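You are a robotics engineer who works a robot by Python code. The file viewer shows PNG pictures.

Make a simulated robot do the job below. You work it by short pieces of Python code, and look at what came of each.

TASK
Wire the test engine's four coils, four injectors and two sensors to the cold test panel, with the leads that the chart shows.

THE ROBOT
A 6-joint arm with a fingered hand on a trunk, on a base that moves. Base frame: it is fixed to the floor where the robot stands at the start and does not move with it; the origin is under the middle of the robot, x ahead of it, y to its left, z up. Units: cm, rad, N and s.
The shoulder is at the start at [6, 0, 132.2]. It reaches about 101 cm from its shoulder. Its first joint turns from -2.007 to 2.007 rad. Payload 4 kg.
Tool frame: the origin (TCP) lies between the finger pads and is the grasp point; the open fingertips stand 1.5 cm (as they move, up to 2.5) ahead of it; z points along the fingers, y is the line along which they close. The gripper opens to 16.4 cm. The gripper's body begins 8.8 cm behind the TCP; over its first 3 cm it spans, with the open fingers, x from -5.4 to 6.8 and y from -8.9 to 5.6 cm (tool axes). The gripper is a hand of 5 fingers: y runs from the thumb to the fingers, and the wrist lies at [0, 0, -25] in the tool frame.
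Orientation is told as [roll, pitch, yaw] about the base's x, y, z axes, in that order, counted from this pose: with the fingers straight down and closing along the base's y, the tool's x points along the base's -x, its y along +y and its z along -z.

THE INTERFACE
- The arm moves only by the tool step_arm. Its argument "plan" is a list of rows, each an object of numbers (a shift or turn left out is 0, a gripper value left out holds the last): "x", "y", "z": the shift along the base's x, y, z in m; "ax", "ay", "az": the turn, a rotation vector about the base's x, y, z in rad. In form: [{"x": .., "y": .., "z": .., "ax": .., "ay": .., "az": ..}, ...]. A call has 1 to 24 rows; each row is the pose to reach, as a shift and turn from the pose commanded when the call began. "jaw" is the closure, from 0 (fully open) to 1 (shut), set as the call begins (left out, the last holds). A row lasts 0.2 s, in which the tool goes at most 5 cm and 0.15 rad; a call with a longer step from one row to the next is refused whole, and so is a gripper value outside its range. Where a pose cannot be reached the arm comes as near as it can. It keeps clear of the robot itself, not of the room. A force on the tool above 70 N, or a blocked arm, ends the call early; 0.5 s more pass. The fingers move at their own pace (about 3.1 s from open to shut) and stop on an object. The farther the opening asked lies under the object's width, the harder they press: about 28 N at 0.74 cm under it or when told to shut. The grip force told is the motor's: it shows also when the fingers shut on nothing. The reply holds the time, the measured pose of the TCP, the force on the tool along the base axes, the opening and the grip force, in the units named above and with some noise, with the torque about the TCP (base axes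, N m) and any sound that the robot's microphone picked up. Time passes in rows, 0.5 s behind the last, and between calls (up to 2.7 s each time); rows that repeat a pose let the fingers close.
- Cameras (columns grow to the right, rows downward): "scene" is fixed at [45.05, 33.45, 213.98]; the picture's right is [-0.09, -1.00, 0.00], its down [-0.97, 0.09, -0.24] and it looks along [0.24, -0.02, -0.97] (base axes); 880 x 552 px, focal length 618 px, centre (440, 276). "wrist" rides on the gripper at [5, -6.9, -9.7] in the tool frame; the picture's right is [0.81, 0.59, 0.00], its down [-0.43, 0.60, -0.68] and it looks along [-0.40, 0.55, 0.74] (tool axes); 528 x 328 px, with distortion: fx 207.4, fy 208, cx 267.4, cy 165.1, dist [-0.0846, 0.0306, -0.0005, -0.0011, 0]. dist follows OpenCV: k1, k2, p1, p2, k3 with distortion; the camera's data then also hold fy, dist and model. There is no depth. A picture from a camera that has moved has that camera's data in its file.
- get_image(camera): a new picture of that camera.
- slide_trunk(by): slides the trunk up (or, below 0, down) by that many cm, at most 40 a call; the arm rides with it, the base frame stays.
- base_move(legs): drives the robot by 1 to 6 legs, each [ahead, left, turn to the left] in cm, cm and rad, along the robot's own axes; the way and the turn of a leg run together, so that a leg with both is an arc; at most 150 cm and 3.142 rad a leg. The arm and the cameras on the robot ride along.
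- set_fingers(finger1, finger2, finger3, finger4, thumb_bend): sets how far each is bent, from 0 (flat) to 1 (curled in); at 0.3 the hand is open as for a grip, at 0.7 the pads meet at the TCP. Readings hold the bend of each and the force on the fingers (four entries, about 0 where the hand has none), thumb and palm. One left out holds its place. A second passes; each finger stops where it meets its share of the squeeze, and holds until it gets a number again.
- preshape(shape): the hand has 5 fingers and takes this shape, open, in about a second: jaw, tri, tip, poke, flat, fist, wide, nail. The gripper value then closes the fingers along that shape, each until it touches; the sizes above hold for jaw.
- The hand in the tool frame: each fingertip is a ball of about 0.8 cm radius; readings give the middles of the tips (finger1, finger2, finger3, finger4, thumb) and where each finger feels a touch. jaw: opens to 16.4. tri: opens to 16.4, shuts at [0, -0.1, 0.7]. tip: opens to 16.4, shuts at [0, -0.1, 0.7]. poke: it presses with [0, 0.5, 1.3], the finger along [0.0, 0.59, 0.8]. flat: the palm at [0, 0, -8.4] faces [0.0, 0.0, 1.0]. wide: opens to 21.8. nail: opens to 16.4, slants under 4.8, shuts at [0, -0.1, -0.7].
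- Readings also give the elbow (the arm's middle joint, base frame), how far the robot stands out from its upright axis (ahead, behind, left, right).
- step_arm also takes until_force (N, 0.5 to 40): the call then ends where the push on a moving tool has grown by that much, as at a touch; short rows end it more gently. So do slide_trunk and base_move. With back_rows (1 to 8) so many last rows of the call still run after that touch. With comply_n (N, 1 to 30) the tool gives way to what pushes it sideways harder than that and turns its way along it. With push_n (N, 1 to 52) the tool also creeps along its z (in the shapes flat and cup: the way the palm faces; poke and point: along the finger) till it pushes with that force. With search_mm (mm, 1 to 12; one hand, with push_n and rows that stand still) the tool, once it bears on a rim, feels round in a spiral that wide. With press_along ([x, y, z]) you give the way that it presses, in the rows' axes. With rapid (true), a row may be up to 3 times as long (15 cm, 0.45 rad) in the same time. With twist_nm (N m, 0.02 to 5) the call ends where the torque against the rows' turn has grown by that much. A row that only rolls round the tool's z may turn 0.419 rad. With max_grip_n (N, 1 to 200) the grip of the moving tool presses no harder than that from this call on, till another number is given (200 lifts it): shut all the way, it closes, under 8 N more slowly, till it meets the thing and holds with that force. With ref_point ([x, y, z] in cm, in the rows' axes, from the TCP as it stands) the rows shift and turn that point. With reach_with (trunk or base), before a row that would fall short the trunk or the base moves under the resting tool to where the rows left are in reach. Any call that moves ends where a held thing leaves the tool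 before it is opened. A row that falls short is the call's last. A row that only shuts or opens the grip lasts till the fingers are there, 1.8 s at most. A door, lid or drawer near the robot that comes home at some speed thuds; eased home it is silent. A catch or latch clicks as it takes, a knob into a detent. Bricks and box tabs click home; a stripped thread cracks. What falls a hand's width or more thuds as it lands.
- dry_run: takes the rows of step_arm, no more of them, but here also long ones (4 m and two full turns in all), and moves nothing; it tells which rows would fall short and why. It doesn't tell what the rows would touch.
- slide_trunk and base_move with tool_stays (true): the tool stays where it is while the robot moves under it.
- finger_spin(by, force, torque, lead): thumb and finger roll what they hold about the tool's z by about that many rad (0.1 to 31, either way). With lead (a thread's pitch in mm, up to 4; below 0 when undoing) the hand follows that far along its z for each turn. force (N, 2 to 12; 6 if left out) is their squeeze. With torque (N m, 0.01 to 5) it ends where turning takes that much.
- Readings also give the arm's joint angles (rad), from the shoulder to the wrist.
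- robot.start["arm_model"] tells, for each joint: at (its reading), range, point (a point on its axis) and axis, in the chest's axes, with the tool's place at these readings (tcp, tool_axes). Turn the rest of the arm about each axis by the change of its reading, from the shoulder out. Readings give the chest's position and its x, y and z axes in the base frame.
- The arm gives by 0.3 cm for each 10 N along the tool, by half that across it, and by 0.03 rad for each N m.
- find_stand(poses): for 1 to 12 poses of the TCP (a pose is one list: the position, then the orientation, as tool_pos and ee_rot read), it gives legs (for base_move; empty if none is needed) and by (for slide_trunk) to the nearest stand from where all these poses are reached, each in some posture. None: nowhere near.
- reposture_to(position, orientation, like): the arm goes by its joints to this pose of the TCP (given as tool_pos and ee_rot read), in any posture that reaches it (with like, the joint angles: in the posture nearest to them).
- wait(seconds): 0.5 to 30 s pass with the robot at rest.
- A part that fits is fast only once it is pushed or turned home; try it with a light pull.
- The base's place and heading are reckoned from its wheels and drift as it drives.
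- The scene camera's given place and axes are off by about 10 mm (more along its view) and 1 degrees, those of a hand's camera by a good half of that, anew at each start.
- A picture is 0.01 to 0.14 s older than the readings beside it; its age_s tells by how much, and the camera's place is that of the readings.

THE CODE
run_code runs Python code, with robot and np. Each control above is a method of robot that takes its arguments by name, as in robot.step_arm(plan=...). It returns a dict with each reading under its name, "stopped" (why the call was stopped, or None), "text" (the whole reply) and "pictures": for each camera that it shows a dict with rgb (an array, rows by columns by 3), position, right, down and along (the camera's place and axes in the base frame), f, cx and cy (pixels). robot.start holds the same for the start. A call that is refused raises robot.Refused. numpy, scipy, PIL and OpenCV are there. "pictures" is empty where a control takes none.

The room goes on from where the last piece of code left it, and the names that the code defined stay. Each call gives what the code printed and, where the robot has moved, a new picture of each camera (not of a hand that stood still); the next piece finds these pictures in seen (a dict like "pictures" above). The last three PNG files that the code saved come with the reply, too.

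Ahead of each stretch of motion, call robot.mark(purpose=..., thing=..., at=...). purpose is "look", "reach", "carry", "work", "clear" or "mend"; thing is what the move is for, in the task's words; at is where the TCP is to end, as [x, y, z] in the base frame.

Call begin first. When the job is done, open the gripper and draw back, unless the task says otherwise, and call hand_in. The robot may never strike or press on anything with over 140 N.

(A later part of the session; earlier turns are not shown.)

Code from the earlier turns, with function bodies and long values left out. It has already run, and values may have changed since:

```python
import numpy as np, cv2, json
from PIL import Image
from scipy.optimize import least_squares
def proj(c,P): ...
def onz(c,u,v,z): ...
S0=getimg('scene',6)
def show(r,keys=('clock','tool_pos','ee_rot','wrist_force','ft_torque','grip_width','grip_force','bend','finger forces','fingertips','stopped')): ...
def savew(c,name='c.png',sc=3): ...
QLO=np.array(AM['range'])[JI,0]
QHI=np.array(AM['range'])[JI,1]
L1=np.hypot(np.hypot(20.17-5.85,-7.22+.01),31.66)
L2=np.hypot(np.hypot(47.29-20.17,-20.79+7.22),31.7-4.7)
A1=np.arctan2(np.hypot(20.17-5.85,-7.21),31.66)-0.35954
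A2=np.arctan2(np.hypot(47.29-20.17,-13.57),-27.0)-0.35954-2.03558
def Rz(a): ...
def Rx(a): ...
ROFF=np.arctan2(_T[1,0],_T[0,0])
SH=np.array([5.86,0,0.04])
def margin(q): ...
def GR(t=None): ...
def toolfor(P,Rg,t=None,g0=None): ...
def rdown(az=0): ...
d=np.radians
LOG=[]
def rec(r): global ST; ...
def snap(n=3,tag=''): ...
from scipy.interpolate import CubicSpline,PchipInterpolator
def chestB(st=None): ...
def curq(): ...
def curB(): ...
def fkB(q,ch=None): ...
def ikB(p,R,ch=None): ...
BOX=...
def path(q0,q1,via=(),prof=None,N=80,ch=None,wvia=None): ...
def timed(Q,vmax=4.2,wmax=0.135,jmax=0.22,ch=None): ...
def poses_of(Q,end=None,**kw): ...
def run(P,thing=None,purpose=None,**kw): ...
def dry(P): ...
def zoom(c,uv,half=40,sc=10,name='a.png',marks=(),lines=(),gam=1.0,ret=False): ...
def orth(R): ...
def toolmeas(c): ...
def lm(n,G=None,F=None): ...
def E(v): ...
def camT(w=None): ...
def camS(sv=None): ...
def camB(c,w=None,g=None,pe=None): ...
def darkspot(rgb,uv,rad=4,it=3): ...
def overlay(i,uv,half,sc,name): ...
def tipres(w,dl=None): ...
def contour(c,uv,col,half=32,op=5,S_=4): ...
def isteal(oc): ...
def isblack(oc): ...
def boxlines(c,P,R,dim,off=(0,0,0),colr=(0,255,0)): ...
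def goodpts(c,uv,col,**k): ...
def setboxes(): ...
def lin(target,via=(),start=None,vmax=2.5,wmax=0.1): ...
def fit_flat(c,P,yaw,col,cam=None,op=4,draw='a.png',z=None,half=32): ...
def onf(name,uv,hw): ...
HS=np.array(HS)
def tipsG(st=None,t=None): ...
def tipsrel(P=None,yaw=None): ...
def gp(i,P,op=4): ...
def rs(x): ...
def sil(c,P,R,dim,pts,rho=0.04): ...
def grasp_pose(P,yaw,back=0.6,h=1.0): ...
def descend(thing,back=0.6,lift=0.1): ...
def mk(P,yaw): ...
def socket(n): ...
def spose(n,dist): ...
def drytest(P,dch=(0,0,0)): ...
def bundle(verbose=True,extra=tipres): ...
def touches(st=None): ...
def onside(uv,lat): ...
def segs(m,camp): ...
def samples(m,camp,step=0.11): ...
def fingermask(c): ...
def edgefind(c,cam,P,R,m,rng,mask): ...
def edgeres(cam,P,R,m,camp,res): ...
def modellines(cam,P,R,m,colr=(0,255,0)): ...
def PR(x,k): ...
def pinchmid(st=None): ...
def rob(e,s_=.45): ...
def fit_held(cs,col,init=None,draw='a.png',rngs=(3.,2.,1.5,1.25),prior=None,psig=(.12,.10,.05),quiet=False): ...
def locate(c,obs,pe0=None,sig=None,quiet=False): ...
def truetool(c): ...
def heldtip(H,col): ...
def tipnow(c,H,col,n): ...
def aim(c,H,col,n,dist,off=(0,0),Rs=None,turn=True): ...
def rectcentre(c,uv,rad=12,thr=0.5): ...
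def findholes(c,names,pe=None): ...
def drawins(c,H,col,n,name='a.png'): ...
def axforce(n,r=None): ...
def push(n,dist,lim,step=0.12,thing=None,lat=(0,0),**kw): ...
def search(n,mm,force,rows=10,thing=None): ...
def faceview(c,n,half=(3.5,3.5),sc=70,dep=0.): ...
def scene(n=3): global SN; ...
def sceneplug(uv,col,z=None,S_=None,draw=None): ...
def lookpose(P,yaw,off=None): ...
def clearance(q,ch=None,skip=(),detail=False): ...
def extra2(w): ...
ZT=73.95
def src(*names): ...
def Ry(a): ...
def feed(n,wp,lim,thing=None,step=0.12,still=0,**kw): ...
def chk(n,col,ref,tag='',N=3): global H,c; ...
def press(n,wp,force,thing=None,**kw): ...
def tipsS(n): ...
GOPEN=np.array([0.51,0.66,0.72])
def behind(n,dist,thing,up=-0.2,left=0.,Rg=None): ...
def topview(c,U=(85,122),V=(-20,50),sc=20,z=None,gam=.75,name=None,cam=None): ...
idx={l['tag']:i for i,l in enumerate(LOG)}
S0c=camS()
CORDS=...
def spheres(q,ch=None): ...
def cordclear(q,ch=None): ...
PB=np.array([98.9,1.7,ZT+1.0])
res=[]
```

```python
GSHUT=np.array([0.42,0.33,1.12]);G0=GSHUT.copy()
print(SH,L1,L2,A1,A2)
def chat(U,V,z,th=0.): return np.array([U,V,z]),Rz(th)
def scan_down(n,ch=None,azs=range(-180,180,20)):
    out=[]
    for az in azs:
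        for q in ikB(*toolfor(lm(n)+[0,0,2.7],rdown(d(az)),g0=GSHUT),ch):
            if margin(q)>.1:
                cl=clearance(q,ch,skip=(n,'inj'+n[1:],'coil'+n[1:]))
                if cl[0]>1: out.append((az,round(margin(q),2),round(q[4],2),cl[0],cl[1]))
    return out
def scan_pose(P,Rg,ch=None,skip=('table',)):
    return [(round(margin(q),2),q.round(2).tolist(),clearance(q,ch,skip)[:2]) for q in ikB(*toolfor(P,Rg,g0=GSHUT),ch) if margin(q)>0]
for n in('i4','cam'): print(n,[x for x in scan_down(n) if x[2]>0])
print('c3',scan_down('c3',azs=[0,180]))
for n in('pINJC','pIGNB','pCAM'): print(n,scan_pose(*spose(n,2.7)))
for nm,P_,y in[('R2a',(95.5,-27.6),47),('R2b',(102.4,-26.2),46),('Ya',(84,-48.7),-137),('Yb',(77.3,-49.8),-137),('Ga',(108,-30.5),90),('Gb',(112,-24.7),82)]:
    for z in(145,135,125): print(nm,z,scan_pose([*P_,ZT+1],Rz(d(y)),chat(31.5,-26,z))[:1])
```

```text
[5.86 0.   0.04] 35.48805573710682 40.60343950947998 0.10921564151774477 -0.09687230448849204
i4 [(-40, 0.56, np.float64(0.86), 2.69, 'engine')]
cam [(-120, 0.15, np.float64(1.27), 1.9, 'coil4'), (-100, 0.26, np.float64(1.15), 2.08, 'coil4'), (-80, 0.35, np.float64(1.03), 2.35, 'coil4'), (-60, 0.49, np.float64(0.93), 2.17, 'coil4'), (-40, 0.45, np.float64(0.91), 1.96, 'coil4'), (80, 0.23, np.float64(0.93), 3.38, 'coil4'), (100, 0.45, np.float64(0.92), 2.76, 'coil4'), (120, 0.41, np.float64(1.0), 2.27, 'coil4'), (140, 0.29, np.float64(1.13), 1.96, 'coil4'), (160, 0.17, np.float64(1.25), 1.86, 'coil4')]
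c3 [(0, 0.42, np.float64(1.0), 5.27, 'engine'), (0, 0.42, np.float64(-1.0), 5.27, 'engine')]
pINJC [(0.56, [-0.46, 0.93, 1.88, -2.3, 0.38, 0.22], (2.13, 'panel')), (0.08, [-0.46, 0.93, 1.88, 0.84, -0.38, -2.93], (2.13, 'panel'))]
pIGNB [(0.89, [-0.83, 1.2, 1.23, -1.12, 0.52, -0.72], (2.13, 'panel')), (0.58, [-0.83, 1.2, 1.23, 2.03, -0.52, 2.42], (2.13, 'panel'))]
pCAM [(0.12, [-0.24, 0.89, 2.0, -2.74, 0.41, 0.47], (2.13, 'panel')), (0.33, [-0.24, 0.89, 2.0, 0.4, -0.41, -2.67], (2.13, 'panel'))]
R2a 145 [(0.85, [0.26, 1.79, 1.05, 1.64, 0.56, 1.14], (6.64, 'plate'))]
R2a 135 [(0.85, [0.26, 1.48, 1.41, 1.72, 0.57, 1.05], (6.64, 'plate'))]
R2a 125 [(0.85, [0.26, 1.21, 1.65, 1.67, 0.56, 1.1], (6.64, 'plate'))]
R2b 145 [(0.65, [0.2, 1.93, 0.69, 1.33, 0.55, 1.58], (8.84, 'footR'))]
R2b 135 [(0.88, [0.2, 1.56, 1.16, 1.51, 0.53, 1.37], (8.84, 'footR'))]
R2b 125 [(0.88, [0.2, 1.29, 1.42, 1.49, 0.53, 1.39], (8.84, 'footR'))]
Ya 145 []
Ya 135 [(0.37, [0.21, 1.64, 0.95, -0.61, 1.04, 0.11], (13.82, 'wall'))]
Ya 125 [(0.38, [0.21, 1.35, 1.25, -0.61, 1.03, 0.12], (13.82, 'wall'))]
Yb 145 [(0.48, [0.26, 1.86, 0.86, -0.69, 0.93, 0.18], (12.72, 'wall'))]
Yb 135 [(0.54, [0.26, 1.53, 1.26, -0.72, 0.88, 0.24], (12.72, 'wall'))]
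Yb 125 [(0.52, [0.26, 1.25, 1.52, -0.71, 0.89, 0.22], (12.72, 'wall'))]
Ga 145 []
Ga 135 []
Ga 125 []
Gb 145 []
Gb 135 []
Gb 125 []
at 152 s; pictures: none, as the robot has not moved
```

```python
from scipy.interpolate import BSpline
def vRz(a):
    c_,s_=np.cos(a),np.sin(a);o=np.zeros(a.shape+(3,3));o[...,0,0]=c_;o[...,0,1]=-s_;o[...,1,0]=s_;o[...,1,1]=c_;o[...,2,2]=1;return o
def vRy(a):
    c_,s_=np.cos(a),np.sin(a);o=np.zeros(a.shape+(3,3));o[...,0,0]=c_;o[...,0,2]=s_;o[...,2,0]=-s_;o[...,2,2]=c_;o[...,1,1]=1;return o
def vfk(Q):
    R1=vRz(-Q[...,0]);e=SH+(R1@vRy(Q[...,1]+A1))[...,2]*L1;w=e+(R1@vRy(Q[...,1]+Q[...,2]+A2))[...,2]*L2
    R=R1@vRy(Q[...,1]+Q[...,2])@vRz(Q[...,3])@vRy(Q[...,4])@vRz(Q[...,5]+ROFF);return w+25*R[...,2],R,e,w
RAD=np.r_[HS[:,3],5.5,5.5,6,6.5,7.5]
def boxd(C,lo,hi):
    dd=np.maximum(lo-C,C-hi);return np.linalg.norm(np.maximum(dd,0),axis=-1)+np.minimum(dd.max(-1),0)
def vclear(Q,ch,skip=(),cords=None,plug=False):
    """clearance per sphere; last sphere is the held plug's tip"""
    p,R,e,w=vfk(Q);hs=np.vstack([HS[:,:3],G0+GR()[:,0]*2.2]) if plug else np.vstack([HS[:,:3],HS[0,:3]]);rad=np.r_[HS[:,3],.7 if plug else HS[0,3],RAD[len(HS):]]
    C=np.concatenate([p[...,None,:]+np.einsum('...ij,kj->...ki',R,hs)]+[(w+(e-w)*a)[...,None,:] for a in(.15,.3,.5,.75,1)],-2)
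    ds=boxd(C,np.array([-10,-19,-42]),np.array([15.7,19,-28]));ds[...,-2:]=99
    C=ch[0]+C@ch[1].T;lo_,hi_=C.reshape(-1,3).min(0)-14,C.reshape(-1,3).max(0)+14
    for k,(lo,hi) in BOX.items():
        if k in skip or (np.array(lo)>hi_).any() or (np.array(hi)<lo_).any(): continue
        ds=np.minimum(ds,boxd(C,np.array(lo,float),np.array(hi,float)))
    for k,L in (CORDS if cords is None else cords).items():
        if k in skip: continue
        for a,b in zip(L,L[1:]):
            u=np.clip((C-a)@(b-a)/((b-a)@(b-a)),0,1);ds=np.minimum(ds,np.linalg.norm(C-a-u[...,None]*(b-a),axis=-1)-.2)
    return ds-rad,ch[0]+(p+R@G0)@ch[1].T,ch[1]@R
def smooth(Q0,need=3.0,K=7,M=45,ch=None,skip=(),plug=False,keep=0.02,wcl=3.,iters=25,d0=None,d1=None,extra=None):
    """bend the joint path Q0 as little as needed to keep 'need' cm of clearance; d0,d1: leaving / arriving direction of the pinch"""
    ch=chestB() if ch is None else ch;u=np.linspace(0,1,M);Qr=np.array([np.interp(u,np.linspace(0,1,len(Q0)),Q0[:,j]) for j in range(6)]).T
    t=np.r_[[0]*3,np.linspace(0,1,K),[1]*3];B=BSpline.design_matrix(u,t,3).toarray()[:,1:-1];nb=B.shape[1]
    cl0,P0,_=vclear(Qr,ch,skip,plug=plug)
    def res(X):
        Q=Qr+np.einsum('mk,...kj->...mj',B,X.reshape(X.shape[:-1]+(nb,6)));cl,Pp,R=vclear(Q,ch,skip,plug=plug)
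        s0=np.linalg.norm(Pp-P0[0],axis=-1)[...,None];s1=np.linalg.norm(Pp-P0[-1],axis=-1)[...,None]
        nd=np.minimum(need,np.minimum(cl0[0]+.3*s0,cl0[-1]+.3*s1))
        pen=np.sqrt((np.maximum(nd-cl,0)**2).sum(-1)+1e-9)*wcl
        lim=np.maximum(0,.15-np.minimum(Q-QLO,QHI-Q)).sum(-1)*60
        f=lambda a:a.reshape(X.shape[:-1]+(-1,))
        out=[pen,lim,f(np.diff(Pp,2,axis=-2))*2.,f(np.diff(Q,2,axis=-2))*50,f(np.diff(Q,axis=-2))*6,f(Pp-P0)*keep]
        if extra: out.append(f(extra(Q,Pp,R)))
        return np.concatenate(out,-1)
    n=nb*6;o=least_squares(res,np.zeros(n),jac=lambda x:((res(x+1e-4*np.eye(n))-res(x))/1e-4).T,max_nfev=iters,x_scale=.2)
    Q=Qr+B@o.x.reshape(nb,6);return np.array([PchipInterpolator(u,Q[:,j])(np.linspace(0,1,81)) for j in range(6)]).T
def report(Q,ch=None,skip=(),plug=False,step=8):
    ch=chestB() if ch is None else ch;cl,Pp,R=vclear(Q,ch,skip,plug=plug);m=cl.min(1)
    print('min clear %.2f at %d (sphere %d), margin %.2f, min|j6| %.2f, rows %.0f'%(m.min(),m.argmin(),cl[m.argmin()].argmin(),min(margin(q) for q in Q),np.abs(Q[:,4]).min(),timed(Q,ch=ch)[0][-1]+1))
    print(' '.join('%s:%.1f'%(Pp[i].round(0).astype(int).tolist(),m[max(0,i-step//2):i+step//2+1].min()) for i in range(0,len(Q),step)))
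# best pinch pose for the plug under the panel
G0=GOPEN.copy();ch=chestB()
def poseU(x):
    yw,t,ro,lat,al=x;Rg=Rz(d(yw));return toolfor(PB+Rg@[al,lat,0],Rg@Rx(d(ro)),d(t))
def cost(x):
    S=ikB(*poseU(x));return -vclear(S[0],ch,('table',))[0].min()+.002*x[2]**2+.0006*(x[0]-61)**2+.25*x[3]**2+1.0*(x[4]+.7)**2 if S else 99
from scipy.optimize import minimize
o=minimize(cost,[55,31,0,.5,-.7],method='Nelder-Mead',options=dict(initial_simplex=np.array([55,31,0,.5,-.7])+np.vstack([np.zeros(5),np.diag([6,4,4,.5,.3])]),maxfev=500))
XU=o.x;qU=ikB(*poseU(XU));print(XU.round(1),[q.round(2) for q in qU],vclear(qU[0],ch,('table',))[0].round(1)[17:])
```

```text
[71.5 31.9 -8.  -0.  -0.6] [array([-0.27,  1.93,  0.64,  1.26,  0.4 ,  1.61]), array([-0.27,  1.93,  0.64, -1.88, -0.4 , -1.53])] [ 6.1  2.6  4.9  4.9  6.9  3.6  3.   1.7  1.7  1.7  7.2  3.4  7.  11.1 18.4 25.5]
at 152 s; pictures: none, as the robot has not moved
```

```python
for wr in(.01,.03):
    def cost(x):
        S=ikB(*poseU(x));return -vclear(S[0],ch,('table',))[0].min()+wr*x[2]**2+.0008*(x[0]-61)**2+.25*x[3]**2+1.0*(x[4]+.7)**2 if S else 99
    x0=np.array([60,31,-2,.3,-.7]);o=minimize(cost,x0,method='Nelder-Mead',options=dict(initial_simplex=x0+np.vstack([np.zeros(5),np.diag([6,4,4,.5,.3])]),maxfev=600))
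    XU=o.x;qU=ikB(*poseU(XU));print(XU.round(1),[q.round(2) for q in qU],vclear(qU[0],ch,('table',))[0].round(1)[17:])
p,R,e,w=fkB(qU[0]);print('wrist',w.round(1),'cam',(p+R@HS[23,:3]).round(1),'bracket',(p+R@HS[24,:3]).round(1),'palm',(p+R@HS[22,:3]).round(1),'elbow',e.round(1))
print(curq().round(2))
```

```text
[63.6 30.7 -2.9  0.5 -0.5] [array([-0.28,  1.92,  0.65,  1.18,  0.38,  1.87]), array([-0.28,  1.92,  0.65, -1.96, -0.38, -1.27])] [ 6.2  3.1  6.   4.6  7.2  4.2  2.4  1.4  1.4  1.4  7.2  3.4  7.1 11.4 18.5 25.9]
[58.  29.  -1.3  0.4 -0.6] [array([-0.3 ,  1.91,  0.66,  1.11,  0.34,  2.04]), array([-0.3 ,  1.91,  0.66, -2.03, -0.34, -1.1 ])] [ 6.2  3.3  6.5  4.7  7.5  4.5  2.   1.3  1.3  1.3  7.   3.3  7.2 11.7 18.6 26.2]
wrist [91.6 -8.3 97.8] cam [103.5  -5.   87.1] bracket [100.9  -5.9  89.8] palm [95.2 -3.1 86.5] elbow [ 67.7 -16.  129.7]
[-0.77  1.12  1.42 -1.3   0.46 -0.55]
at 152 s; pictures: none, as the robot has not moved
```

```python
def near(S,q): return min(S,key=lambda x:np.abs(x-q).sum())
qF=ikB(*poseU(XU))[1]
pl,Rl=poseU(XU);pL=pl+Rz(d(XU[0]))@[-1.8,0.3,2.2];qL=ikB(pL,Rl)[1]
qS=ikB(*toolfor([95.5,-19,79.5],Rz(d(55)),d(36)))[1];print(qS.round(2),vclear(qS,ch)[0].min().round(1),qL.round(2),vclear(qL,ch)[0].min().round(1))
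Q2=path(qS,qL,via=[(94,-8,79)],wvia=None)
Q2=smooth(Q2,need=2.2,K=6,keep=.01);report(Q2)
for q in Q2[::10]:
    p,R,e,w=fkB(q);G=R@GR(0);print(q[3:].round(2),'wrist',w.round(1),'cam',(p+R@HS[23,:3]).round(1),'palm',(p+R@HS[22,:3]).round(1))
```

```text
[ 0.11  1.65  1.2  -1.48 -0.54 -2.  ] 3.9 [-0.28  1.77  0.9  -1.75 -0.32 -1.41] 0.6
min clear -1.74 at 62 (sphere 23), margin 0.87, min|j6| 0.32, rows 9
[96, -19, 79]:3.2 [95, -17, 80]:2.5 [95, -15, 80]:2.3 [96, -15, 80]:2.5 [97, -15, 80]:2.6 [97, -16, 80]:2.8 [97, -15, 78]:1.8 [96, -9, 78]:-1.7 [95, -1, 78]:-1.7 [97, 3, 79]:0.9 [97, 0, 77]:0.6
[-1.48 -0.54 -2.  ] wrist [ 87.2 -30.8 100.8] cam [ 99.8 -27.   91. ] palm [ 91.6 -24.6  90.3]
[-1.52 -0.51 -1.93] wrist [ 87.8 -28.2 101.5] cam [100.  -24.3  91.2] palm [ 91.7 -22.   90.7]
[-1.55 -0.48 -1.85] wrist [ 88.7 -26.1 102.2] cam [100.7 -22.4  91.7] palm [ 92.5 -20.1  91.3]
[-1.57 -0.44 -1.77] wrist [ 89.6 -25.1 102.8] cam [101.7 -22.1  92.1] palm [ 93.5 -19.5  91.7]
[-1.59 -0.4  -1.69] wrist [ 89.8 -25.4 102.3] cam [101.7 -23.5  91.2] palm [ 93.8 -20.3  91. ]
[-1.61 -0.37 -1.6 ] wrist [ 89.6 -22.6 101.1] cam [101.2 -21.   89.7] palm [ 93.3 -17.7  89.7]
[-1.65 -0.36 -1.54] wrist [ 89.3 -14.7 100.5] cam [100.8 -11.7  89.2] palm [92.6 -9.4 89.1]
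[-1.7  -0.34 -1.48] wrist [ 90.3  -8.5 101.6] cam [102.1  -4.4  91. ] palm [93.7 -2.9 90.4]
[-1.75 -0.32 -1.41] wrist [ 90.4  -9.7 100. ] cam [102.3  -6.4  89.3] palm [94.  -4.4 88.7]
at 152 s; pictures: none, as the robot has not moved
```

```python
def viaq(qs,N=81):
    qs=np.array(qs);Pp=vclear(qs,chestB())[1];L=np.r_[0,np.cumsum(np.maximum(np.linalg.norm(np.diff(Pp,axis=0),axis=1)/4,np.abs(np.diff(qs,axis=0)).max(1)/.2)**.8)]
    return PchipInterpolator(L/L[-1],qs)(np.linspace(0,1,N))
def bywrist(w,az,t,roll,br=1):
    R=Rz(d(az))@GR(d(t)).T@Rz(d(roll));return ikB(np.array(w)+25*R[:,2],R)[br]
def bestw(V,x0,zmin):
    def cost(x):
        q=bywrist([x[0],V,x[1]],x[2],x[3],x[4]);cl,Pp,_=vclear(q,ch);return -min(cl.min(),2.6)+np.sum(((x-x0)/[4,4,40,25,60])**2)+max(0,zmin-Pp[2])**2
    o=minimize(cost,x0,method='Nelder-Mead',options=dict(initial_simplex=x0+np.vstack([np.zeros(5),np.diag([.7,.7,6,4,10])]),maxfev=500));x=o.x
    q=bywrist([x[0],V,x[1]],x[2],x[3],x[4]);cl,Pp,R=vclear(q,ch);print(V,x.round(1),'clear',cl.min().round(1),cl.argmin(),'pinch',Pp.round(1),q[3:].round(2));return q
W=[bestw(V,np.array([91,98.5,66,35,ro]),77) for V,ro in[(-26,35),(-20,40),(-15,40),(-11,35),(-8.5,15)]]
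```

```text
-26 [90.8 99.1 71.9 40.1 36.8] clear 2.6 0 pinch [ 95.3 -10.6  79. ] [-1.77 -0.68 -1.22]
-20 [90.  99.6 64.9 36.8 44.8] clear 2.2 17 pinch [95.9 -6.2 78.7] [-1.6  -0.54 -1.05]
-15 [90.  99.4 60.9 36.3 62.2] clear 2.2 17 pinch [96.7 -1.6 78.4] [-1.51 -0.47 -0.68]
-11 [90.8 99.7 72.1 52.1 43.3] clear 1.4 25 pinch [96.4  8.1 83.4] [-1.41 -0.73 -1.15]
-8.5 [91.6 97.  55.8 41.1  2.9] clear 1.8 26 pinch [100.7   5.   77.1] [-1.54 -0.42 -1.46]
at 152 s; pictures: none, as the robot has not moved
```

```python
W=[bywrist([89.5,-27,100.5],66,38,40),bywrist([90,-20,99.6],65,36.5,48),bywrist([90,-14,99.6],60,34,58),bywrist([90.3,-9.5,99.6],57,31,50),bywrist([90.6,-8,99.3],57,30,25),bywrist([91,-7.8,98.9],58,29.5,5)]
for q in W:
    cl,Pp,R=vclear(q,ch);print(cl.min().round(1),cl.argmin(),Pp.round(1),q[3:].round(2))
Q2=viaq(W);report(Q2);Q2=smooth(Q2,need=2.0,K=7,M=61,keep=.15,wcl=6);report(Q2)
for q in Q2[::10]:
    p,R,e,w=fkB(q);print(q[3:].round(2),'wrist',w.round(1),'cam',(p+R@HS[23,:3]).round(1),'palm',(p+R@HS[22,:3]).round(1),vclear(q,ch)[0].argmin())
```

```text
3.1 7 [ 95.3 -12.8  79.8] [-1.66 -0.61 -1.22]
2.0 19 [95.7 -6.3 78.6] [-1.6  -0.54 -0.99]
1.9 25 [96.4 -1.5 78. ] [-1.55 -0.43 -0.68]
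0.6 25 [96.7  1.6 77.3] [-1.68 -0.34 -0.57]
-0.4 23 [97.   2.4 76.6] [-1.81 -0.33 -0.86]
0.6 25 [97.3  2.4 76.1] [-1.91 -0.34 -1.12]
min clear -0.74 at 60 (sphere 23), margin 0.73, min|j6| 0.33, rows 11
[95, -13, 80]:2.7 [95, -10, 79]:2.0 [96, -7, 79]:2.0 [96, -5, 78]:2.0 [96, -3, 78]:1.9 [96, -1, 78]:0.9 [97, 2, 77]:0.3 [97, 2, 77]:-0.7 [97, 2, 77]:-0.7 [97, 2, 76]:0.1 [97, 2, 76]:0.5
min clear 0.02 at 54 (sphere 25), margin 0.73, min|j6| 0.33, rows 12
[95, -13, 80]:2.7 [95, -10, 79]:2.1 [96, -7, 79]:2.0 [96, -5, 78]:2.1 [96, -3, 78]:2.0 [96, 0, 78]:0.7 [96, 3, 78]:0.1 [97, 4, 78]:0.0 [97, 5, 78]:0.2 [97, 3, 77]:0.4 [97, 2, 76]:0.4
[-1.66 -0.61 -1.22] wrist [ 89.5 -27.  100.5] cam [ 99.2 -24.6  87.5] palm [ 92.8 -19.7  90.3] 7
[-1.63 -0.58 -1.11] wrist [ 89.8 -23.3  99.9] cam [ 99.1 -21.3  86.5] palm [ 93.1 -16.   89.6] 19
[-1.6  -0.53 -0.97] wrist [ 90.  -19.7  99.6] cam [ 98.8 -18.4  85.8] palm [ 93.3 -12.7  89.2] 19
[-1.56 -0.47 -0.79] wrist [ 90.  -16.5  99.6] cam [ 97.8 -16.3  85.2] palm [93.6 -9.9 89. ] 22
[-1.57 -0.4  -0.63] wrist [ 90.  -12.5  99.7] cam [ 97.2 -13.2  85. ] palm [93.6 -6.4 88.8] 25
[-1.7  -0.34 -0.58] wrist [90.2 -8.1 99.8] cam [98.3 -8.9 85.6] palm [93.7 -2.4 88.7] 25
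[-1.78 -0.33 -0.77] wrist [ 90.6  -6.4 100.2] cam [100.6  -6.1  87.2] palm [94.2 -0.7 89. ] 25
[-1.85 -0.33 -0.96] wrist [90.9 -6.7 99.7] cam [102.1  -5.2  87.8] palm [94.5 -1.2 88.5] 25
[-1.91 -0.34 -1.12] wrist [91.  -7.8 98.9] cam [102.6  -4.9  87.7] palm [94.4 -2.4 87.6] 25
at 152 s; pictures: none, as the robot has not moved
```

```python
def drawsph(S_,q,ch=None,name='s.png',ids=range(17,28)):
    C,rad=spheres(q,ch);uv=proj(S_,C);cen=uv[[22,26]].mean(0);sc=10;im=zoom(S_,cen,(75,55),sc,None,ret=True,gam=.9)
    for i in ids:
        dep=(C[i]-S_['position'])@S_['along'];xy=(uv[i]-[int(cen[0])-75,int(cen[1])-55])*sc+sc/2;cv2.circle(im,tuple(int(v) for v in xy),int(rad[i]*618/dep*sc),(255,0,255),1);cv2.putText(im,str(i),tuple(int(v) for v in xy),0,.5,(255,0,255),1)
    Image.fromarray(im).save(name)
drawsph(SN,curq())
```

```text
at 152 s; pictures: s.png
```

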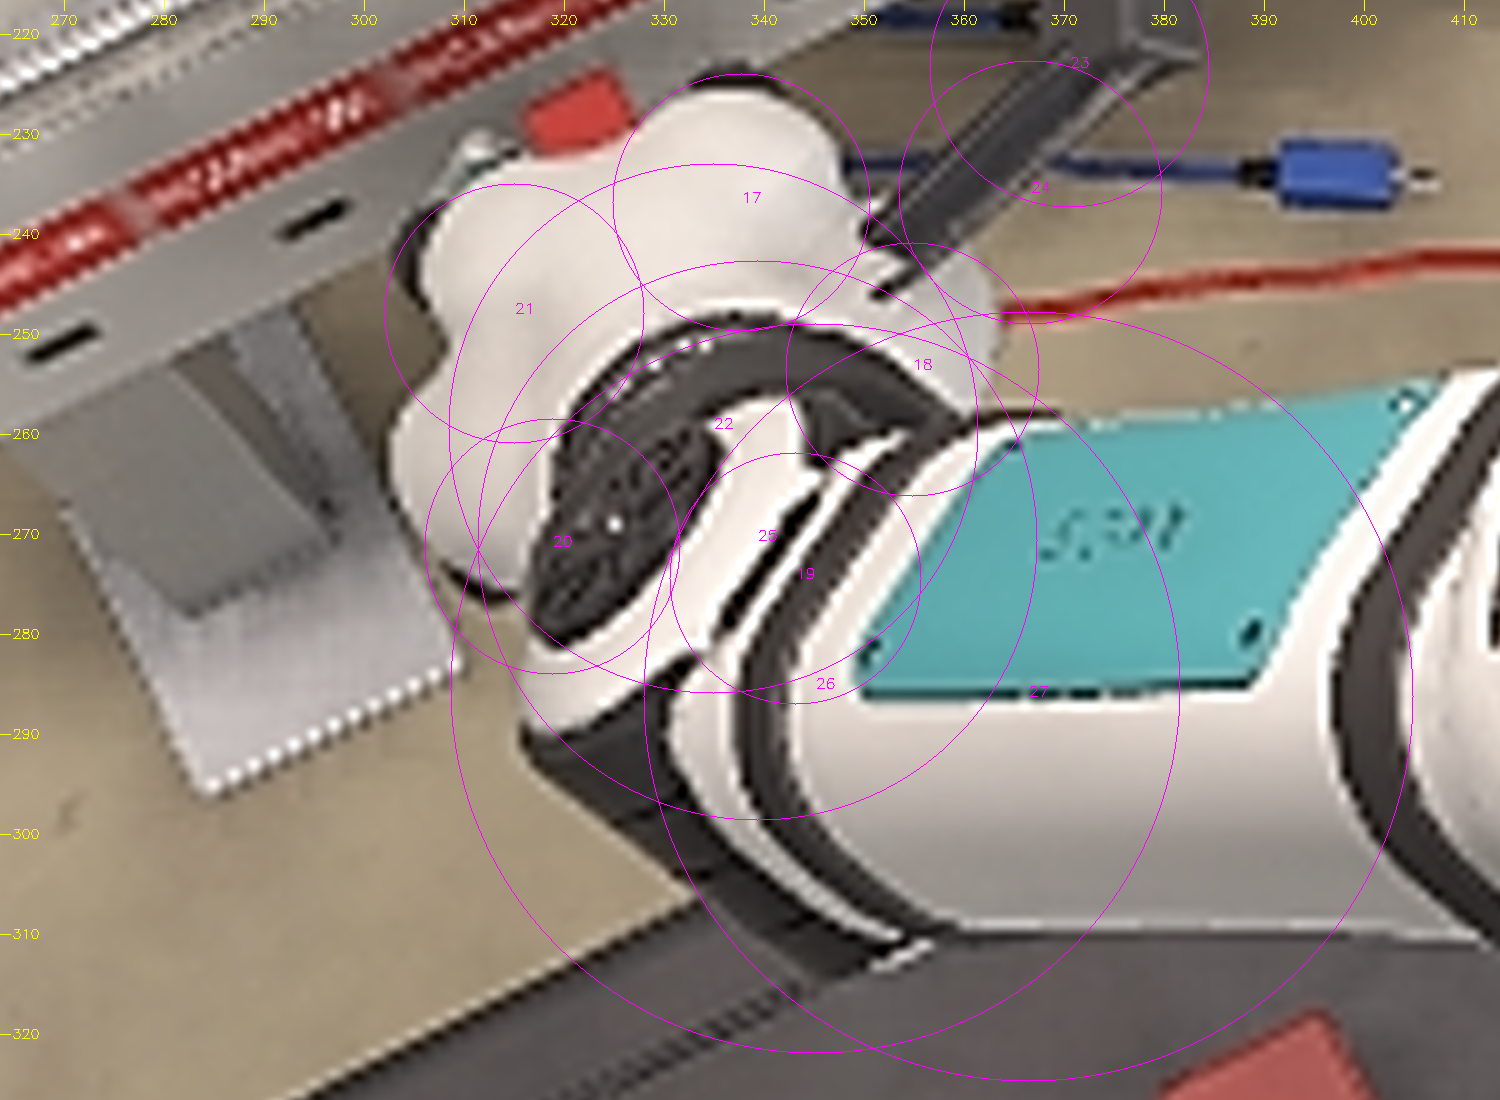

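```python
HS[23]=[5.55,-7.6,-10.7,1.9];HS[24]=[3.7,-5.1,-12.3,1.3];HS[25]=[0,0,-18,3.9];HS[26]=[0,0,-25,4.9];RAD=np.r_[HS[:,3],4.6,4.8,6,6.5,7.5]
drawsph(SN,curq(),ids=[23,24,25,26])
CORDS['R1']=np.array([[76,-16,93.],[84,-16.2,88],[85.8,-15.5,87],[88.3,-4,92],[90.5,11,101],[91.5,15.5,104.3],[93.5,16.5,105]])
for wr in(.03,):
    def cost(x):
        S=ikB(*poseU(x));return -vclear(S[0],ch,('table',))[0].min()+wr*x[2]**2+.0012*(x[0]-61)**2+.25*x[3]**2+1.0*(x[4]+.5)**2 if S else 99
    x0=np.array([60,31,-2,.3,-.7]);o=minimize(cost,x0,method='Nelder-Mead',options=dict(initial_simplex=x0+np.vstack([np.zeros(5),np.diag([6,4,4,.5,.3])]),maxfev=600))
    XU=o.x;qU=ikB(*poseU(XU));print(XU.round(1),[q.round(2) for q in qU],vclear(qU[0],ch,('table',))[0].round(1)[17:])
pl,Rl=poseU(XU);qL=ikB(pl+[-.6,0,1.6],Rl)[1]
W=[bywrist([89.5,-27,100.5],66,38,40),bywrist([90,-20,99.6],65,36.5,48),bywrist([90,-14,99.6],60,34,55),bywrist([90.3,-9.5,99.6],57,31,42),qL]
Q2=smooth(viaq(W),need=2.0,K=7,M=61,keep=.15,wcl=6);report(Q2)
for q in Q2[::10]:
    p,R,e,w=fkB(q);print(q[3:].round(2),'wrist',w.round(1),'cam',(p+R@HS[23,:3]).round(1),'palm',(p+R@HS[22,:3]).round(1),vclear(q,ch)[0].argmin())
```

```text
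[66.7 35.8 -1.1  0.4 -0.3] [array([-0.24,  1.98,  0.55,  1.24,  0.5 ,  1.76]), array([-0.24,  1.98,  0.55, -1.9 , -0.5 , -1.38])] [ 5.3  2.3  5.2  4.9  6.8  3.2  2.3  2.5  2.3  2.3  7.5  3.7  7.5 10.4 17.2 24. ]
min clear 0.05 at 39 (sphere 23), margin 0.70, min|j6| 0.36, rows 13
[95, -13, 80]:2.7 [96, -10, 79]:2.2 [96, -7, 79]:2.0 [96, -5, 78]:1.7 [97, -1, 79]:0.7 [97, 5, 80]:0.1 [98, 7, 80]:0.8 [99, 7, 80]:0.8 [98, 5, 78]:0.9 [98, 3, 77]:1.3 [98, 2, 77]:1.5
[-1.66 -0.61 -1.22] wrist [ 89.5 -27.  100.5] cam [ 99.9 -25.1  87. ] palm [ 92.8 -19.7  90.3] 7
[-1.63 -0.57 -1.1 ] wrist [ 90.  -23.3 100. ] cam [ 99.9 -21.9  86.1] palm [ 93.2 -16.1  89.7] 19
[-1.59 -0.52 -0.95] wrist [ 90.1 -19.6  99.6] cam [ 99.2 -19.1  85.1] palm [ 93.4 -12.7  89.1] 19
[-1.54 -0.46 -0.75] wrist [ 90.1 -14.8 100. ] cam [ 98.2 -15.3  84.9] palm [93.7 -8.2 89.3] 22
[-1.63 -0.37 -0.7 ] wrist [ 90.7  -7.5 101.4] cam [99.9 -8.  87. ] palm [94.2 -1.3 90.5] 23
[-1.7  -0.37 -0.74] wrist [ 91.7  -5.2 102.1] cam [102.1  -5.   88.6] palm [95.4  1.1 91.4] 26
[-1.73 -0.37 -0.9 ] wrist [ 91.7  -6.2 100.8] cam [103.3  -5.1  88.2] palm [95.5  0.1 90.1] 26
[-1.76 -0.4  -1.17] wrist [91.6 -8.7 99. ] cam [104.1  -5.8  87.6] palm [95.2 -2.4 88.2] 26
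[-1.76 -0.48 -1.53] wrist [ 91.7 -11.4  97.9] cam [104.3  -5.2  88.2] palm [94.9 -4.5 87.4] 4
at 152 s; pictures: s.png
```

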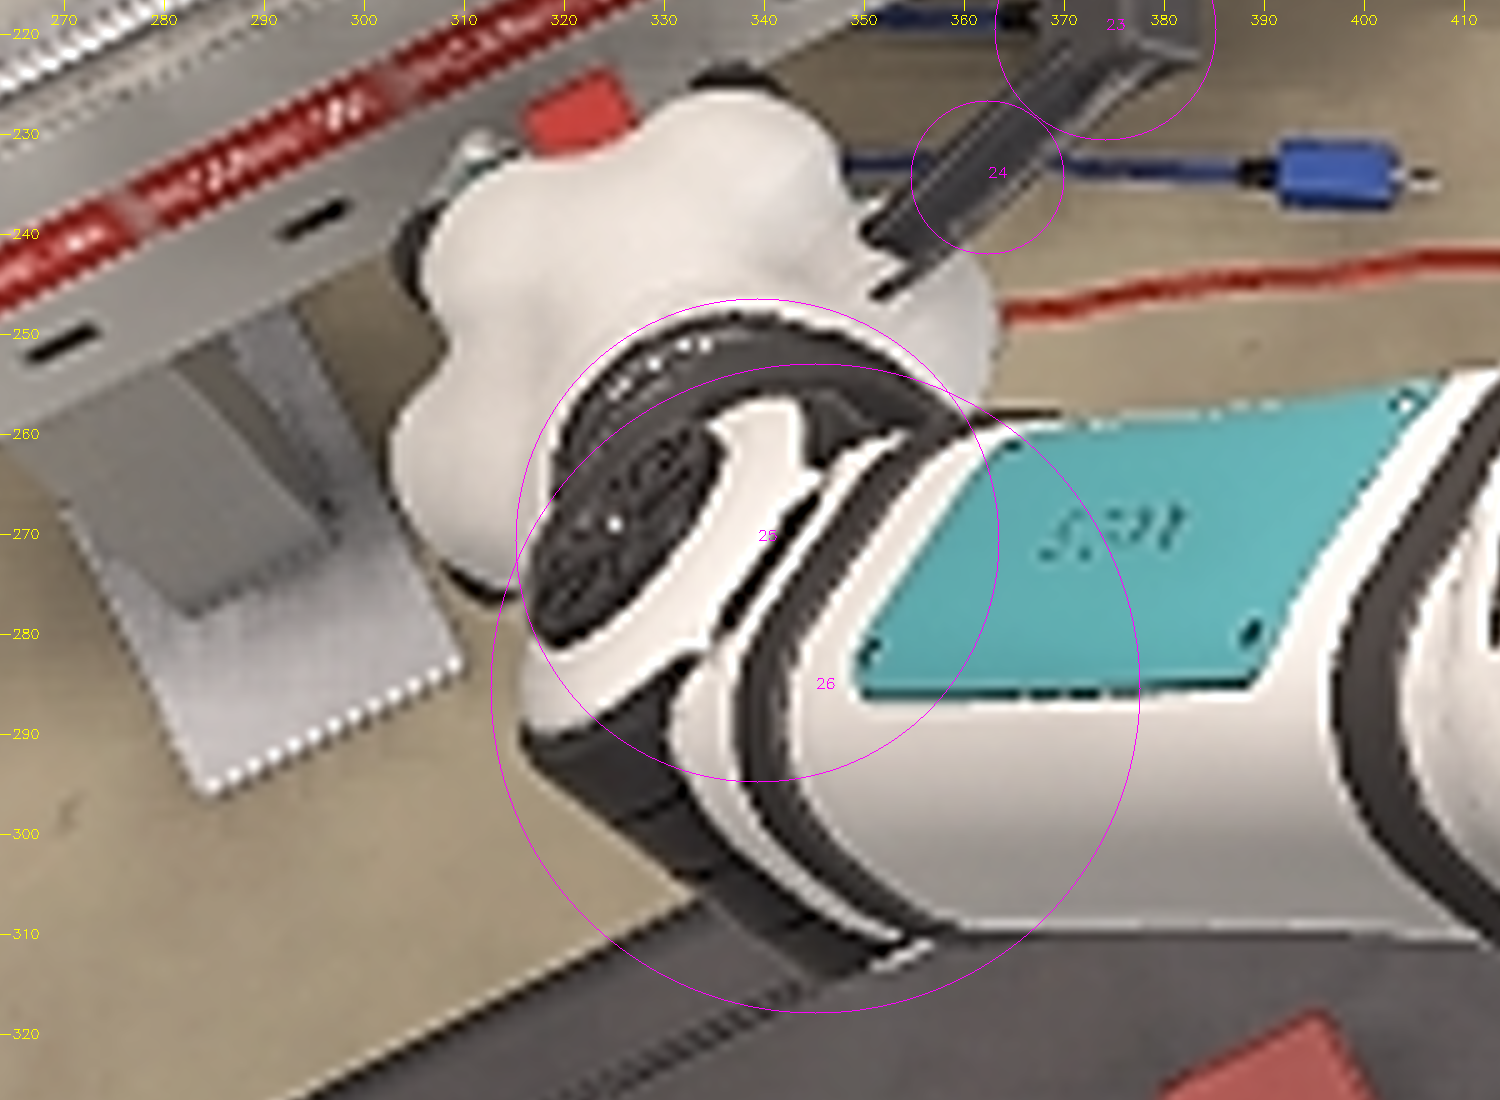

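```python
for ro in(-45,-60):
    W=[bywrist([89,-30,100.5],70,39,ro),bywrist([90,-22,99.6],68,38,ro),bywrist([90.5,-16,99],67,37,ro*.8),bywrist([91,-13,98.3],67,36,ro*.35),qL]
    Q2=viaq(W);report(Q2);Q2=smooth(Q2,need=2.2,K=6,M=61,keep=.15,wcl=6);report(Q2)
for q in Q2[::10]:
    p,R,e,w=fkB(q);print(q[3:].round(2),'wrist',w.round(1),'cam',(p+R@HS[23,:3]).round(1),'palm',(p+R@HS[22,:3]).round(1),vclear(q,ch)[0].argmin())
```

```text
min clear -0.15 at 21 (sphere 23), margin 0.26, min|j6| 0.48, rows 9
[95, -15, 80]:1.4 [96, -12, 80]:0.3 [96, -9, 79]:-0.1 [96, -7, 79]:-0.2 [97, -3, 78]:1.2 [97, -2, 78]:1.7 [97, -1, 78]:1.8 [97, 0, 77]:1.7 [97, 1, 77]:1.6 [97, 1, 77]:1.6 [98, 2, 77]:1.6
min clear 0.42 at 17 (sphere 21), margin 0.26, min|j6| 0.48, rows 10
[95, -15, 80]:2.2 [95, -13, 79]:0.7 [95, -9, 79]:0.4 [96, -5, 79]:0.5 [97, -2, 79]:1.3 [97, -1, 78]:1.9 [97, 0, 78]:2.0 [97, 0, 77]:2.0 [97, 1, 77]:1.8 [98, 1, 77]:1.7 [98, 2, 77]:1.6
min clear 0.59 at 17 (sphere 2), margin -0.00, min|j6| 0.48, rows 11
[95, -15, 80]:1.7 [96, -12, 80]:0.9 [96, -9, 79]:0.6 [97, -5, 79]:0.9 [97, -3, 78]:1.4 [97, -1, 78]:1.7 [97, -1, 78]:1.8 [97, 0, 77]:1.7 [97, 1, 77]:1.6 [97, 1, 77]:1.6 [98, 2, 77]:1.6
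min clear 0.84 at 16 (sphere 2), margin -0.00, min|j6| 0.48, rows 11
[95, -15, 80]:2.1 [95, -12, 80]:1.0 [96, -8, 79]:0.8 [97, -4, 79]:1.0 [97, -2, 79]:1.7 [98, -1, 78]:2.0 [97, 0, 78]:2.0 [97, 0, 77]:1.9 [97, 1, 77]:1.8 [98, 1, 77]:1.7 [98, 2, 77]:1.6
[-1.74 -0.67 -3.  ] wrist [ 89.  -30.  100.5] cam [ 96.4 -15.5  95.2] palm [ 91.8 -22.3  90.4] 2
[-1.68 -0.62 -2.96] wrist [ 89.5 -25.2  99.8] cam [ 97.  -10.9  94.3] palm [ 92.3 -17.7  89.6] 21
[-1.65 -0.58 -2.88] wrist [ 90.3 -20.3  99.6] cam [98.  -6.1 94. ] palm [ 93.2 -12.9  89.3] 21
[-1.63 -0.54 -2.67] wrist [ 90.8 -16.1  99.4] cam [99.8 -2.8 93.4] palm [93.9 -8.9 89.1] 21
[-1.64 -0.52 -2.45] wrist [ 90.9 -14.5  99. ] cam [101.3  -2.5  92.6] palm [94.1 -7.3 88.7] 26
[-1.67 -0.51 -2.21] wrist [ 91.  -13.7  98.7] cam [102.3  -3.1  91.4] palm [94.  -6.6 88.2] 4
[-1.7  -0.5  -1.97] wrist [ 91.2 -12.9  98.5] cam [103.2  -3.7  90.4] palm [94.3 -5.8 88. ] 26
[-1.73 -0.49 -1.75] wrist [ 91.5 -12.1  98.2] cam [103.9  -4.4  89.3] palm [94.6 -5.1 87.7] 4
[-1.76 -0.48 -1.53] wrist [ 91.7 -11.4  97.9] cam [104.3  -5.2  88.2] palm [94.9 -4.5 87.4] 4
at 152 s; pictures: none, as the robot has not moved
```

```python
def sweep(x,Vs=np.arange(-36,-15.9,2.)):
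    Qs=np.array([bywrist([x[0],V,x[1]],x[2],x[3],x[4]) for V in Vs]);cl,Pp,_=vclear(Qs,ch);return cl,Pp,Qs
out=[]
for t0,ro in[(37,-60),(50,-70),(50,-40),(50,60),(37,60),(50,100)]:
    x0=np.array([91,98,75,t0,ro]) if t0<40 else np.array([93,93,85,t0,ro])
    def cost(x):
        try: cl,Pp,Qs=sweep(x)
        except Exception: return 99
        return -cl.min()+np.sum(((x-x0)/[8,8,80,60,120])**2)+20*max(0,.08-min(margin(q) for q in Qs))
    o=minimize(cost,x0,method='Nelder-Mead',options=dict(initial_simplex=x0+np.vstack([np.zeros(5),np.diag([.7,1.,6,4,12])]),maxfev=350));cl,Pp,Qs=sweep(o.x)
    print(o.x.round(1),'clear',cl.min().round(2),np.argsort(cl.min(0))[:3],'pinch end',Pp[-1].round(1),Qs[-1,3:].round(2))
```

```text
[ 91.   97.4  76.2  40.7 -61.4] clear 1.44 [21  2  4] pinch end [95.6 -0.2 77.7] [-1.74 -0.65 -2.83]
Traceback (most recent call last):
  File "code117", line 10, in <module>
    o=minimize(cost,x0,method='Nelder-Mead',options=dict(initial_simplex=x0+np.vstack([np.zeros(5),np.diag([.7,1.,6,4,12])]),maxfev=350));cl,Pp,Qs=sweep(o.x)
                                                                                                                                                   ~~~~~^^^^^
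  File "code117", line 2, in sweep
    Qs=np.array([bywrist([x[0],V,x[1]],x[2],x[3],x[4]) for V in Vs]);cl,Pp,_=vclear(Qs,ch);return cl,Pp,Qs
                 ~~~~~~~^^^^^^^^^^^^^^^^^^^^^^^^^^^^^^
  File "code112", line 5, in bywrist
    R=Rz(d(az))@GR(d(t)).T@Rz(d(roll));return ikB(np.array(w)+25*R[:,2],R)[br]
                                              ~~~~~~~~~~~~~~~~~~~~~~~~~~~~^^^^
IndexError: list index out of range
at 152 s; pictures: none, as the robot has not moved
```

```python
def bywrist(w,az,t,roll,br=1):
    R=Rz(d(az))@GR(d(t)).T@Rz(d(roll));return ikB(np.array(w)+25*R[:,2],R,ch)[br]
for dz in(-6,):
  ch=(chestB()[0]+[0,0,dz],chestB()[1])
  for t0,ro in[(37,-60),(50,-70),(50,-40),(50,60),(37,60),(50,100)]:
    x0=np.array([91,98,75,t0,ro]) if t0<40 else np.array([93,93,85,t0,ro])
    def cost(x):
        try: cl,Pp,Qs=sweep(x)
        except Exception: return 99
        return -cl.min()+np.sum(((x-x0)/[8,8,80,60,120])**2)+20*max(0,.08-min(margin(q) for q in Qs))
    o=minimize(cost,x0,method='Nelder-Mead',options=dict(initial_simplex=x0+np.vstack([np.zeros(5),np.diag([.7,1.,6,4,12])]),maxfev=350))
    if o.fun>50: continue
    cl,Pp,Qs=sweep(o.x);print(dz,o.x.round(1),'clear',cl.min().round(2),np.argsort(cl.min(0))[:3],'pinch end',Pp[-1].round(1),Qs[-1,3:].round(2))
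ch=chestB()
```

```text
-6 [ 91.6  98.8  77.1  34.6 -62.2] clear 1.39 [ 4  2 21] pinch end [95.6 -2.2 77.5] [-1.82 -0.57 -2.83]
-6 [ 94.3  93.   91.9  58.7 -57.4] clear 2.38 [19 21  2] pinch end [94.3  5.8 79.2] [-1.79 -1.05 -2.84]
-6 [ 94.2  93.2  91.6  57.8 -57.7] clear 2.37 [21  2 19] pinch end [94.3  5.5 79.1] [-1.79 -1.03 -2.84]
-6 [92.8 93.7 83.9 58.9 88. ] clear 2.23 [25 21 23] pinch end [94.3  6.  80.4] [-1.62 -0.97 -0.38]
-6 [90.9 99.1 67.3 38.4 69.8] clear 2.04 [22 15 27] pinch end [96.3 -1.2 78.8] [-1.55 -0.55 -0.62]
-6 [92.9 94.7 84.3 52.6 86.5] clear 2.33 [17  0 27] pinch end [94.1  4.4 79.1] [-1.7  -0.88 -0.37]
at 152 s; pictures: none, as the robot has not moved
```

```python
W=[bywrist([90.3,-35,98.3],76,41,-58),bywrist([91,-26,97.5],76,40.7,-60),bywrist([91,-18.5,97.8],74,39.5,-56),bywrist([91.2,-13.5,98.2],69,37,-25),qL]
Q2=smooth(viaq(W),need=2.0,K=6,M=61,keep=.15,wcl=6);report(Q2);print('without the cord',vclear(Q2,ch,('R1','table'))[0].min().round(2))
q0=curq();G0=GOPEN.copy()
Q1=path(q0,Q2[0],via=[(88.5,15,109),(86,-8,112),(89,-27,103),(93,-28,84)],prof=[(.12,0.0),(.4,.35),(.75,.93)]);report(Q1,skip=('R1',))
Q1=smooth(Q1,need=3.5,K=8,M=61,keep=.05,skip=());report(Q1)
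print(Q1[::10].round(2))
```

```text
min clear 1.63 at 80 (sphere 4), margin 0.10, min|j6| 0.48, rows 14
[95, -19, 79]:1.9 [95, -15, 78]:1.7 [95, -11, 78]:1.8 [95, -8, 78]:1.7 [96, -6, 78]:1.7 [96, -3, 78]:1.7 [96, 0, 78]:1.9 [97, 1, 78]:1.9 [97, 1, 77]:1.9 [97, 1, 77]:1.7 [98, 2, 77]:1.6
without the cord 1.67
min clear 2.43 at 80 (sphere 4), margin 0.10, min|j6| 0.00, rows 23
[94, 16, 105]:2.6 [89, 15, 109]:5.6 [87, 9, 111]:8.5 [86, -1, 112]:9.3 [86, -10, 112]:8.4 [87, -20, 109]:7.9 [89, -27, 104]:8.6 [90, -28, 97]:8.8 [92, -28, 88]:8.2 [94, -27, 82]:3.8 [95, -19, 79]:2.4
min clear 0.55 at 0 (sphere 11), margin 0.10, min|j6| 0.01, rows 22
[94, 16, 105]:0.5 [91, 14, 110]:2.3 [89, 9, 111]:5.5 [87, -1, 112]:8.2 [86, -10, 111]:8.2 [87, -19, 108]:7.6 [89, -25, 103]:7.7 [90, -28, 97]:8.5 [92, -27, 88]:7.6 [94, -25, 83]:4.3 [95, -19, 79]:2.4
[[-0.77  1.12  1.42 -1.3   0.46 -0.55]
 [-0.78  0.91  1.65 -1.31  0.45 -0.58]
 [-0.65  0.74  1.92 -1.38  0.31 -0.83]
 [-0.37  0.63  2.11 -1.51  0.06 -1.3 ]
 [-0.03  0.71  2.1  -1.65 -0.2  -1.8 ]
 [ 0.24  0.95  1.89 -1.81 -0.5  -2.36]
 [ 0.33  1.31  1.53 -1.91 -0.69 -2.72]
 [ 0.31  1.6   1.18 -1.94 -0.77 -2.82]
 [ 0.19  1.8   0.92 -1.96 -0.79 -2.9 ]]
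at 152 s; pictures: none, as the robot has not moved
```

```python
robot.mark(purpose="clear",thing="red plug in IGN C",at=[float(v) for v in ST['tool_pos']])
r=rec(robot.set_fingers(finger1=0.615,finger3=0.615));show(r,('finger forces',));tipsS('pIGNC')
q0=curq();Q1=path(q0,Q2[0],via=[(92.6,16.5,108),(87.5,12,111),(86,-8,112),(89,-26,103),(92,-27,85)],prof=[(.15,0.0),(.45,.35),(.78,.93)])
Q1=smooth(Q1,need=3.5,K=8,M=61,keep=.15);report(Q1,step=5)
P1=poses_of(Q1);print(len(P1));dry(P1)
```

```text
finger forces [0.0, 0.0, 0.0, 0.0, 0.0, 0.0]
>> mean force: [-2.09, -1.03, -0.18]
tips f1,f3,f2 (along,left,up) [[-3.23, -2.51, -0.02], [-3.09, 2.42, 0.08], [-2.82, -0.1, 2.54]]
min clear 0.40 at 0 (sphere 11), margin 0.10, min|j6| 0.00, rows 22
[94, 17, 105]:0.4 [93, 16, 108]:2.0 [90, 15, 110]:3.8 [88, 11, 111]:5.9 [87, 7, 112]:8.3 [86, 1, 112]:9.3 [86, -6, 112]:8.8 [87, -11, 111]:8.2 [87, -17, 109]:7.4 [88, -22, 107]:7.4 [89, -25, 103]:8.0 [90, -27, 99]:8.3 [90, -27, 94]:8.0 [91, -27, 88]:7.1 [93, -26, 85]:6.4 [94, -23, 81]:4.0 [95, -19, 79]:2.3
22
every row is in reach
fingertips at the last pose, as now bent (base frame): [[95.9, 20.1, 79.7], [93.4, 17.7, 80.3], [93.7, 16.7, 77.0], [96.1, 16.6, 81.8], [96.0, 13.0, 80.9]]
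at 153 s; pictures: scene, wrist
```

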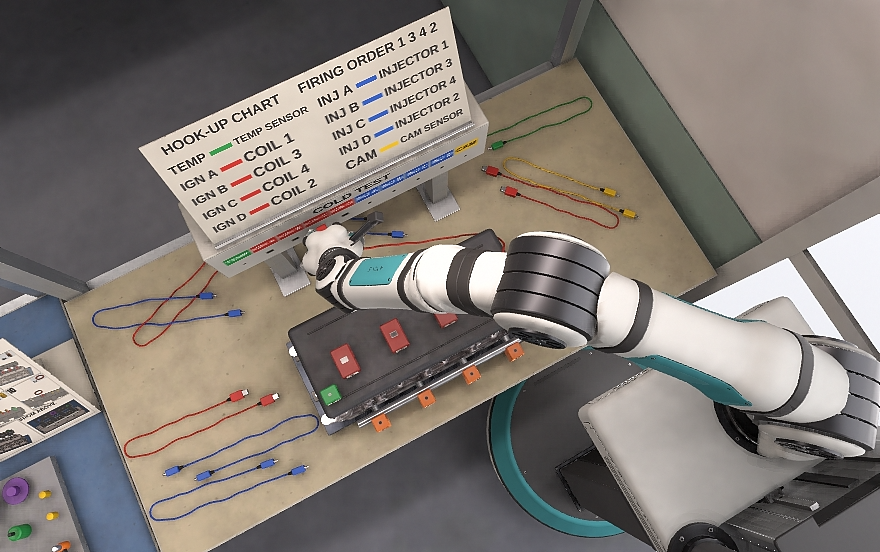

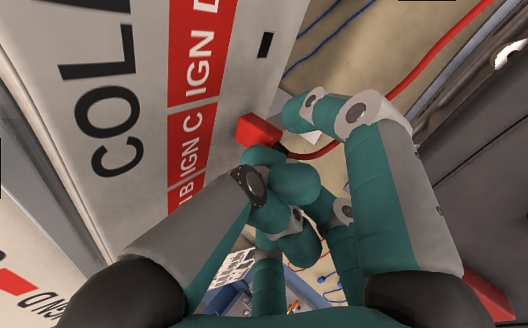

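```python
r=run(P1,"blue lead under the panel","reach");print(curq().round(2),Q2[0].round(2),curB()[0]-P1[-1][0])
c=snap(3,'mouth gap');savew(c,'c.png',2);scene();zoom(SN,(480,260),(130,80),6,'s.png')
```

```text
[ 0.18  1.79  0.92 -1.96 -0.79 -2.9 ] [ 0.19  1.8   0.92 -1.96 -0.79 -2.9 ] [-0.16 -0.13 -0.06]
at 158 s; pictures: scene, wrist, c.png, s.png
```

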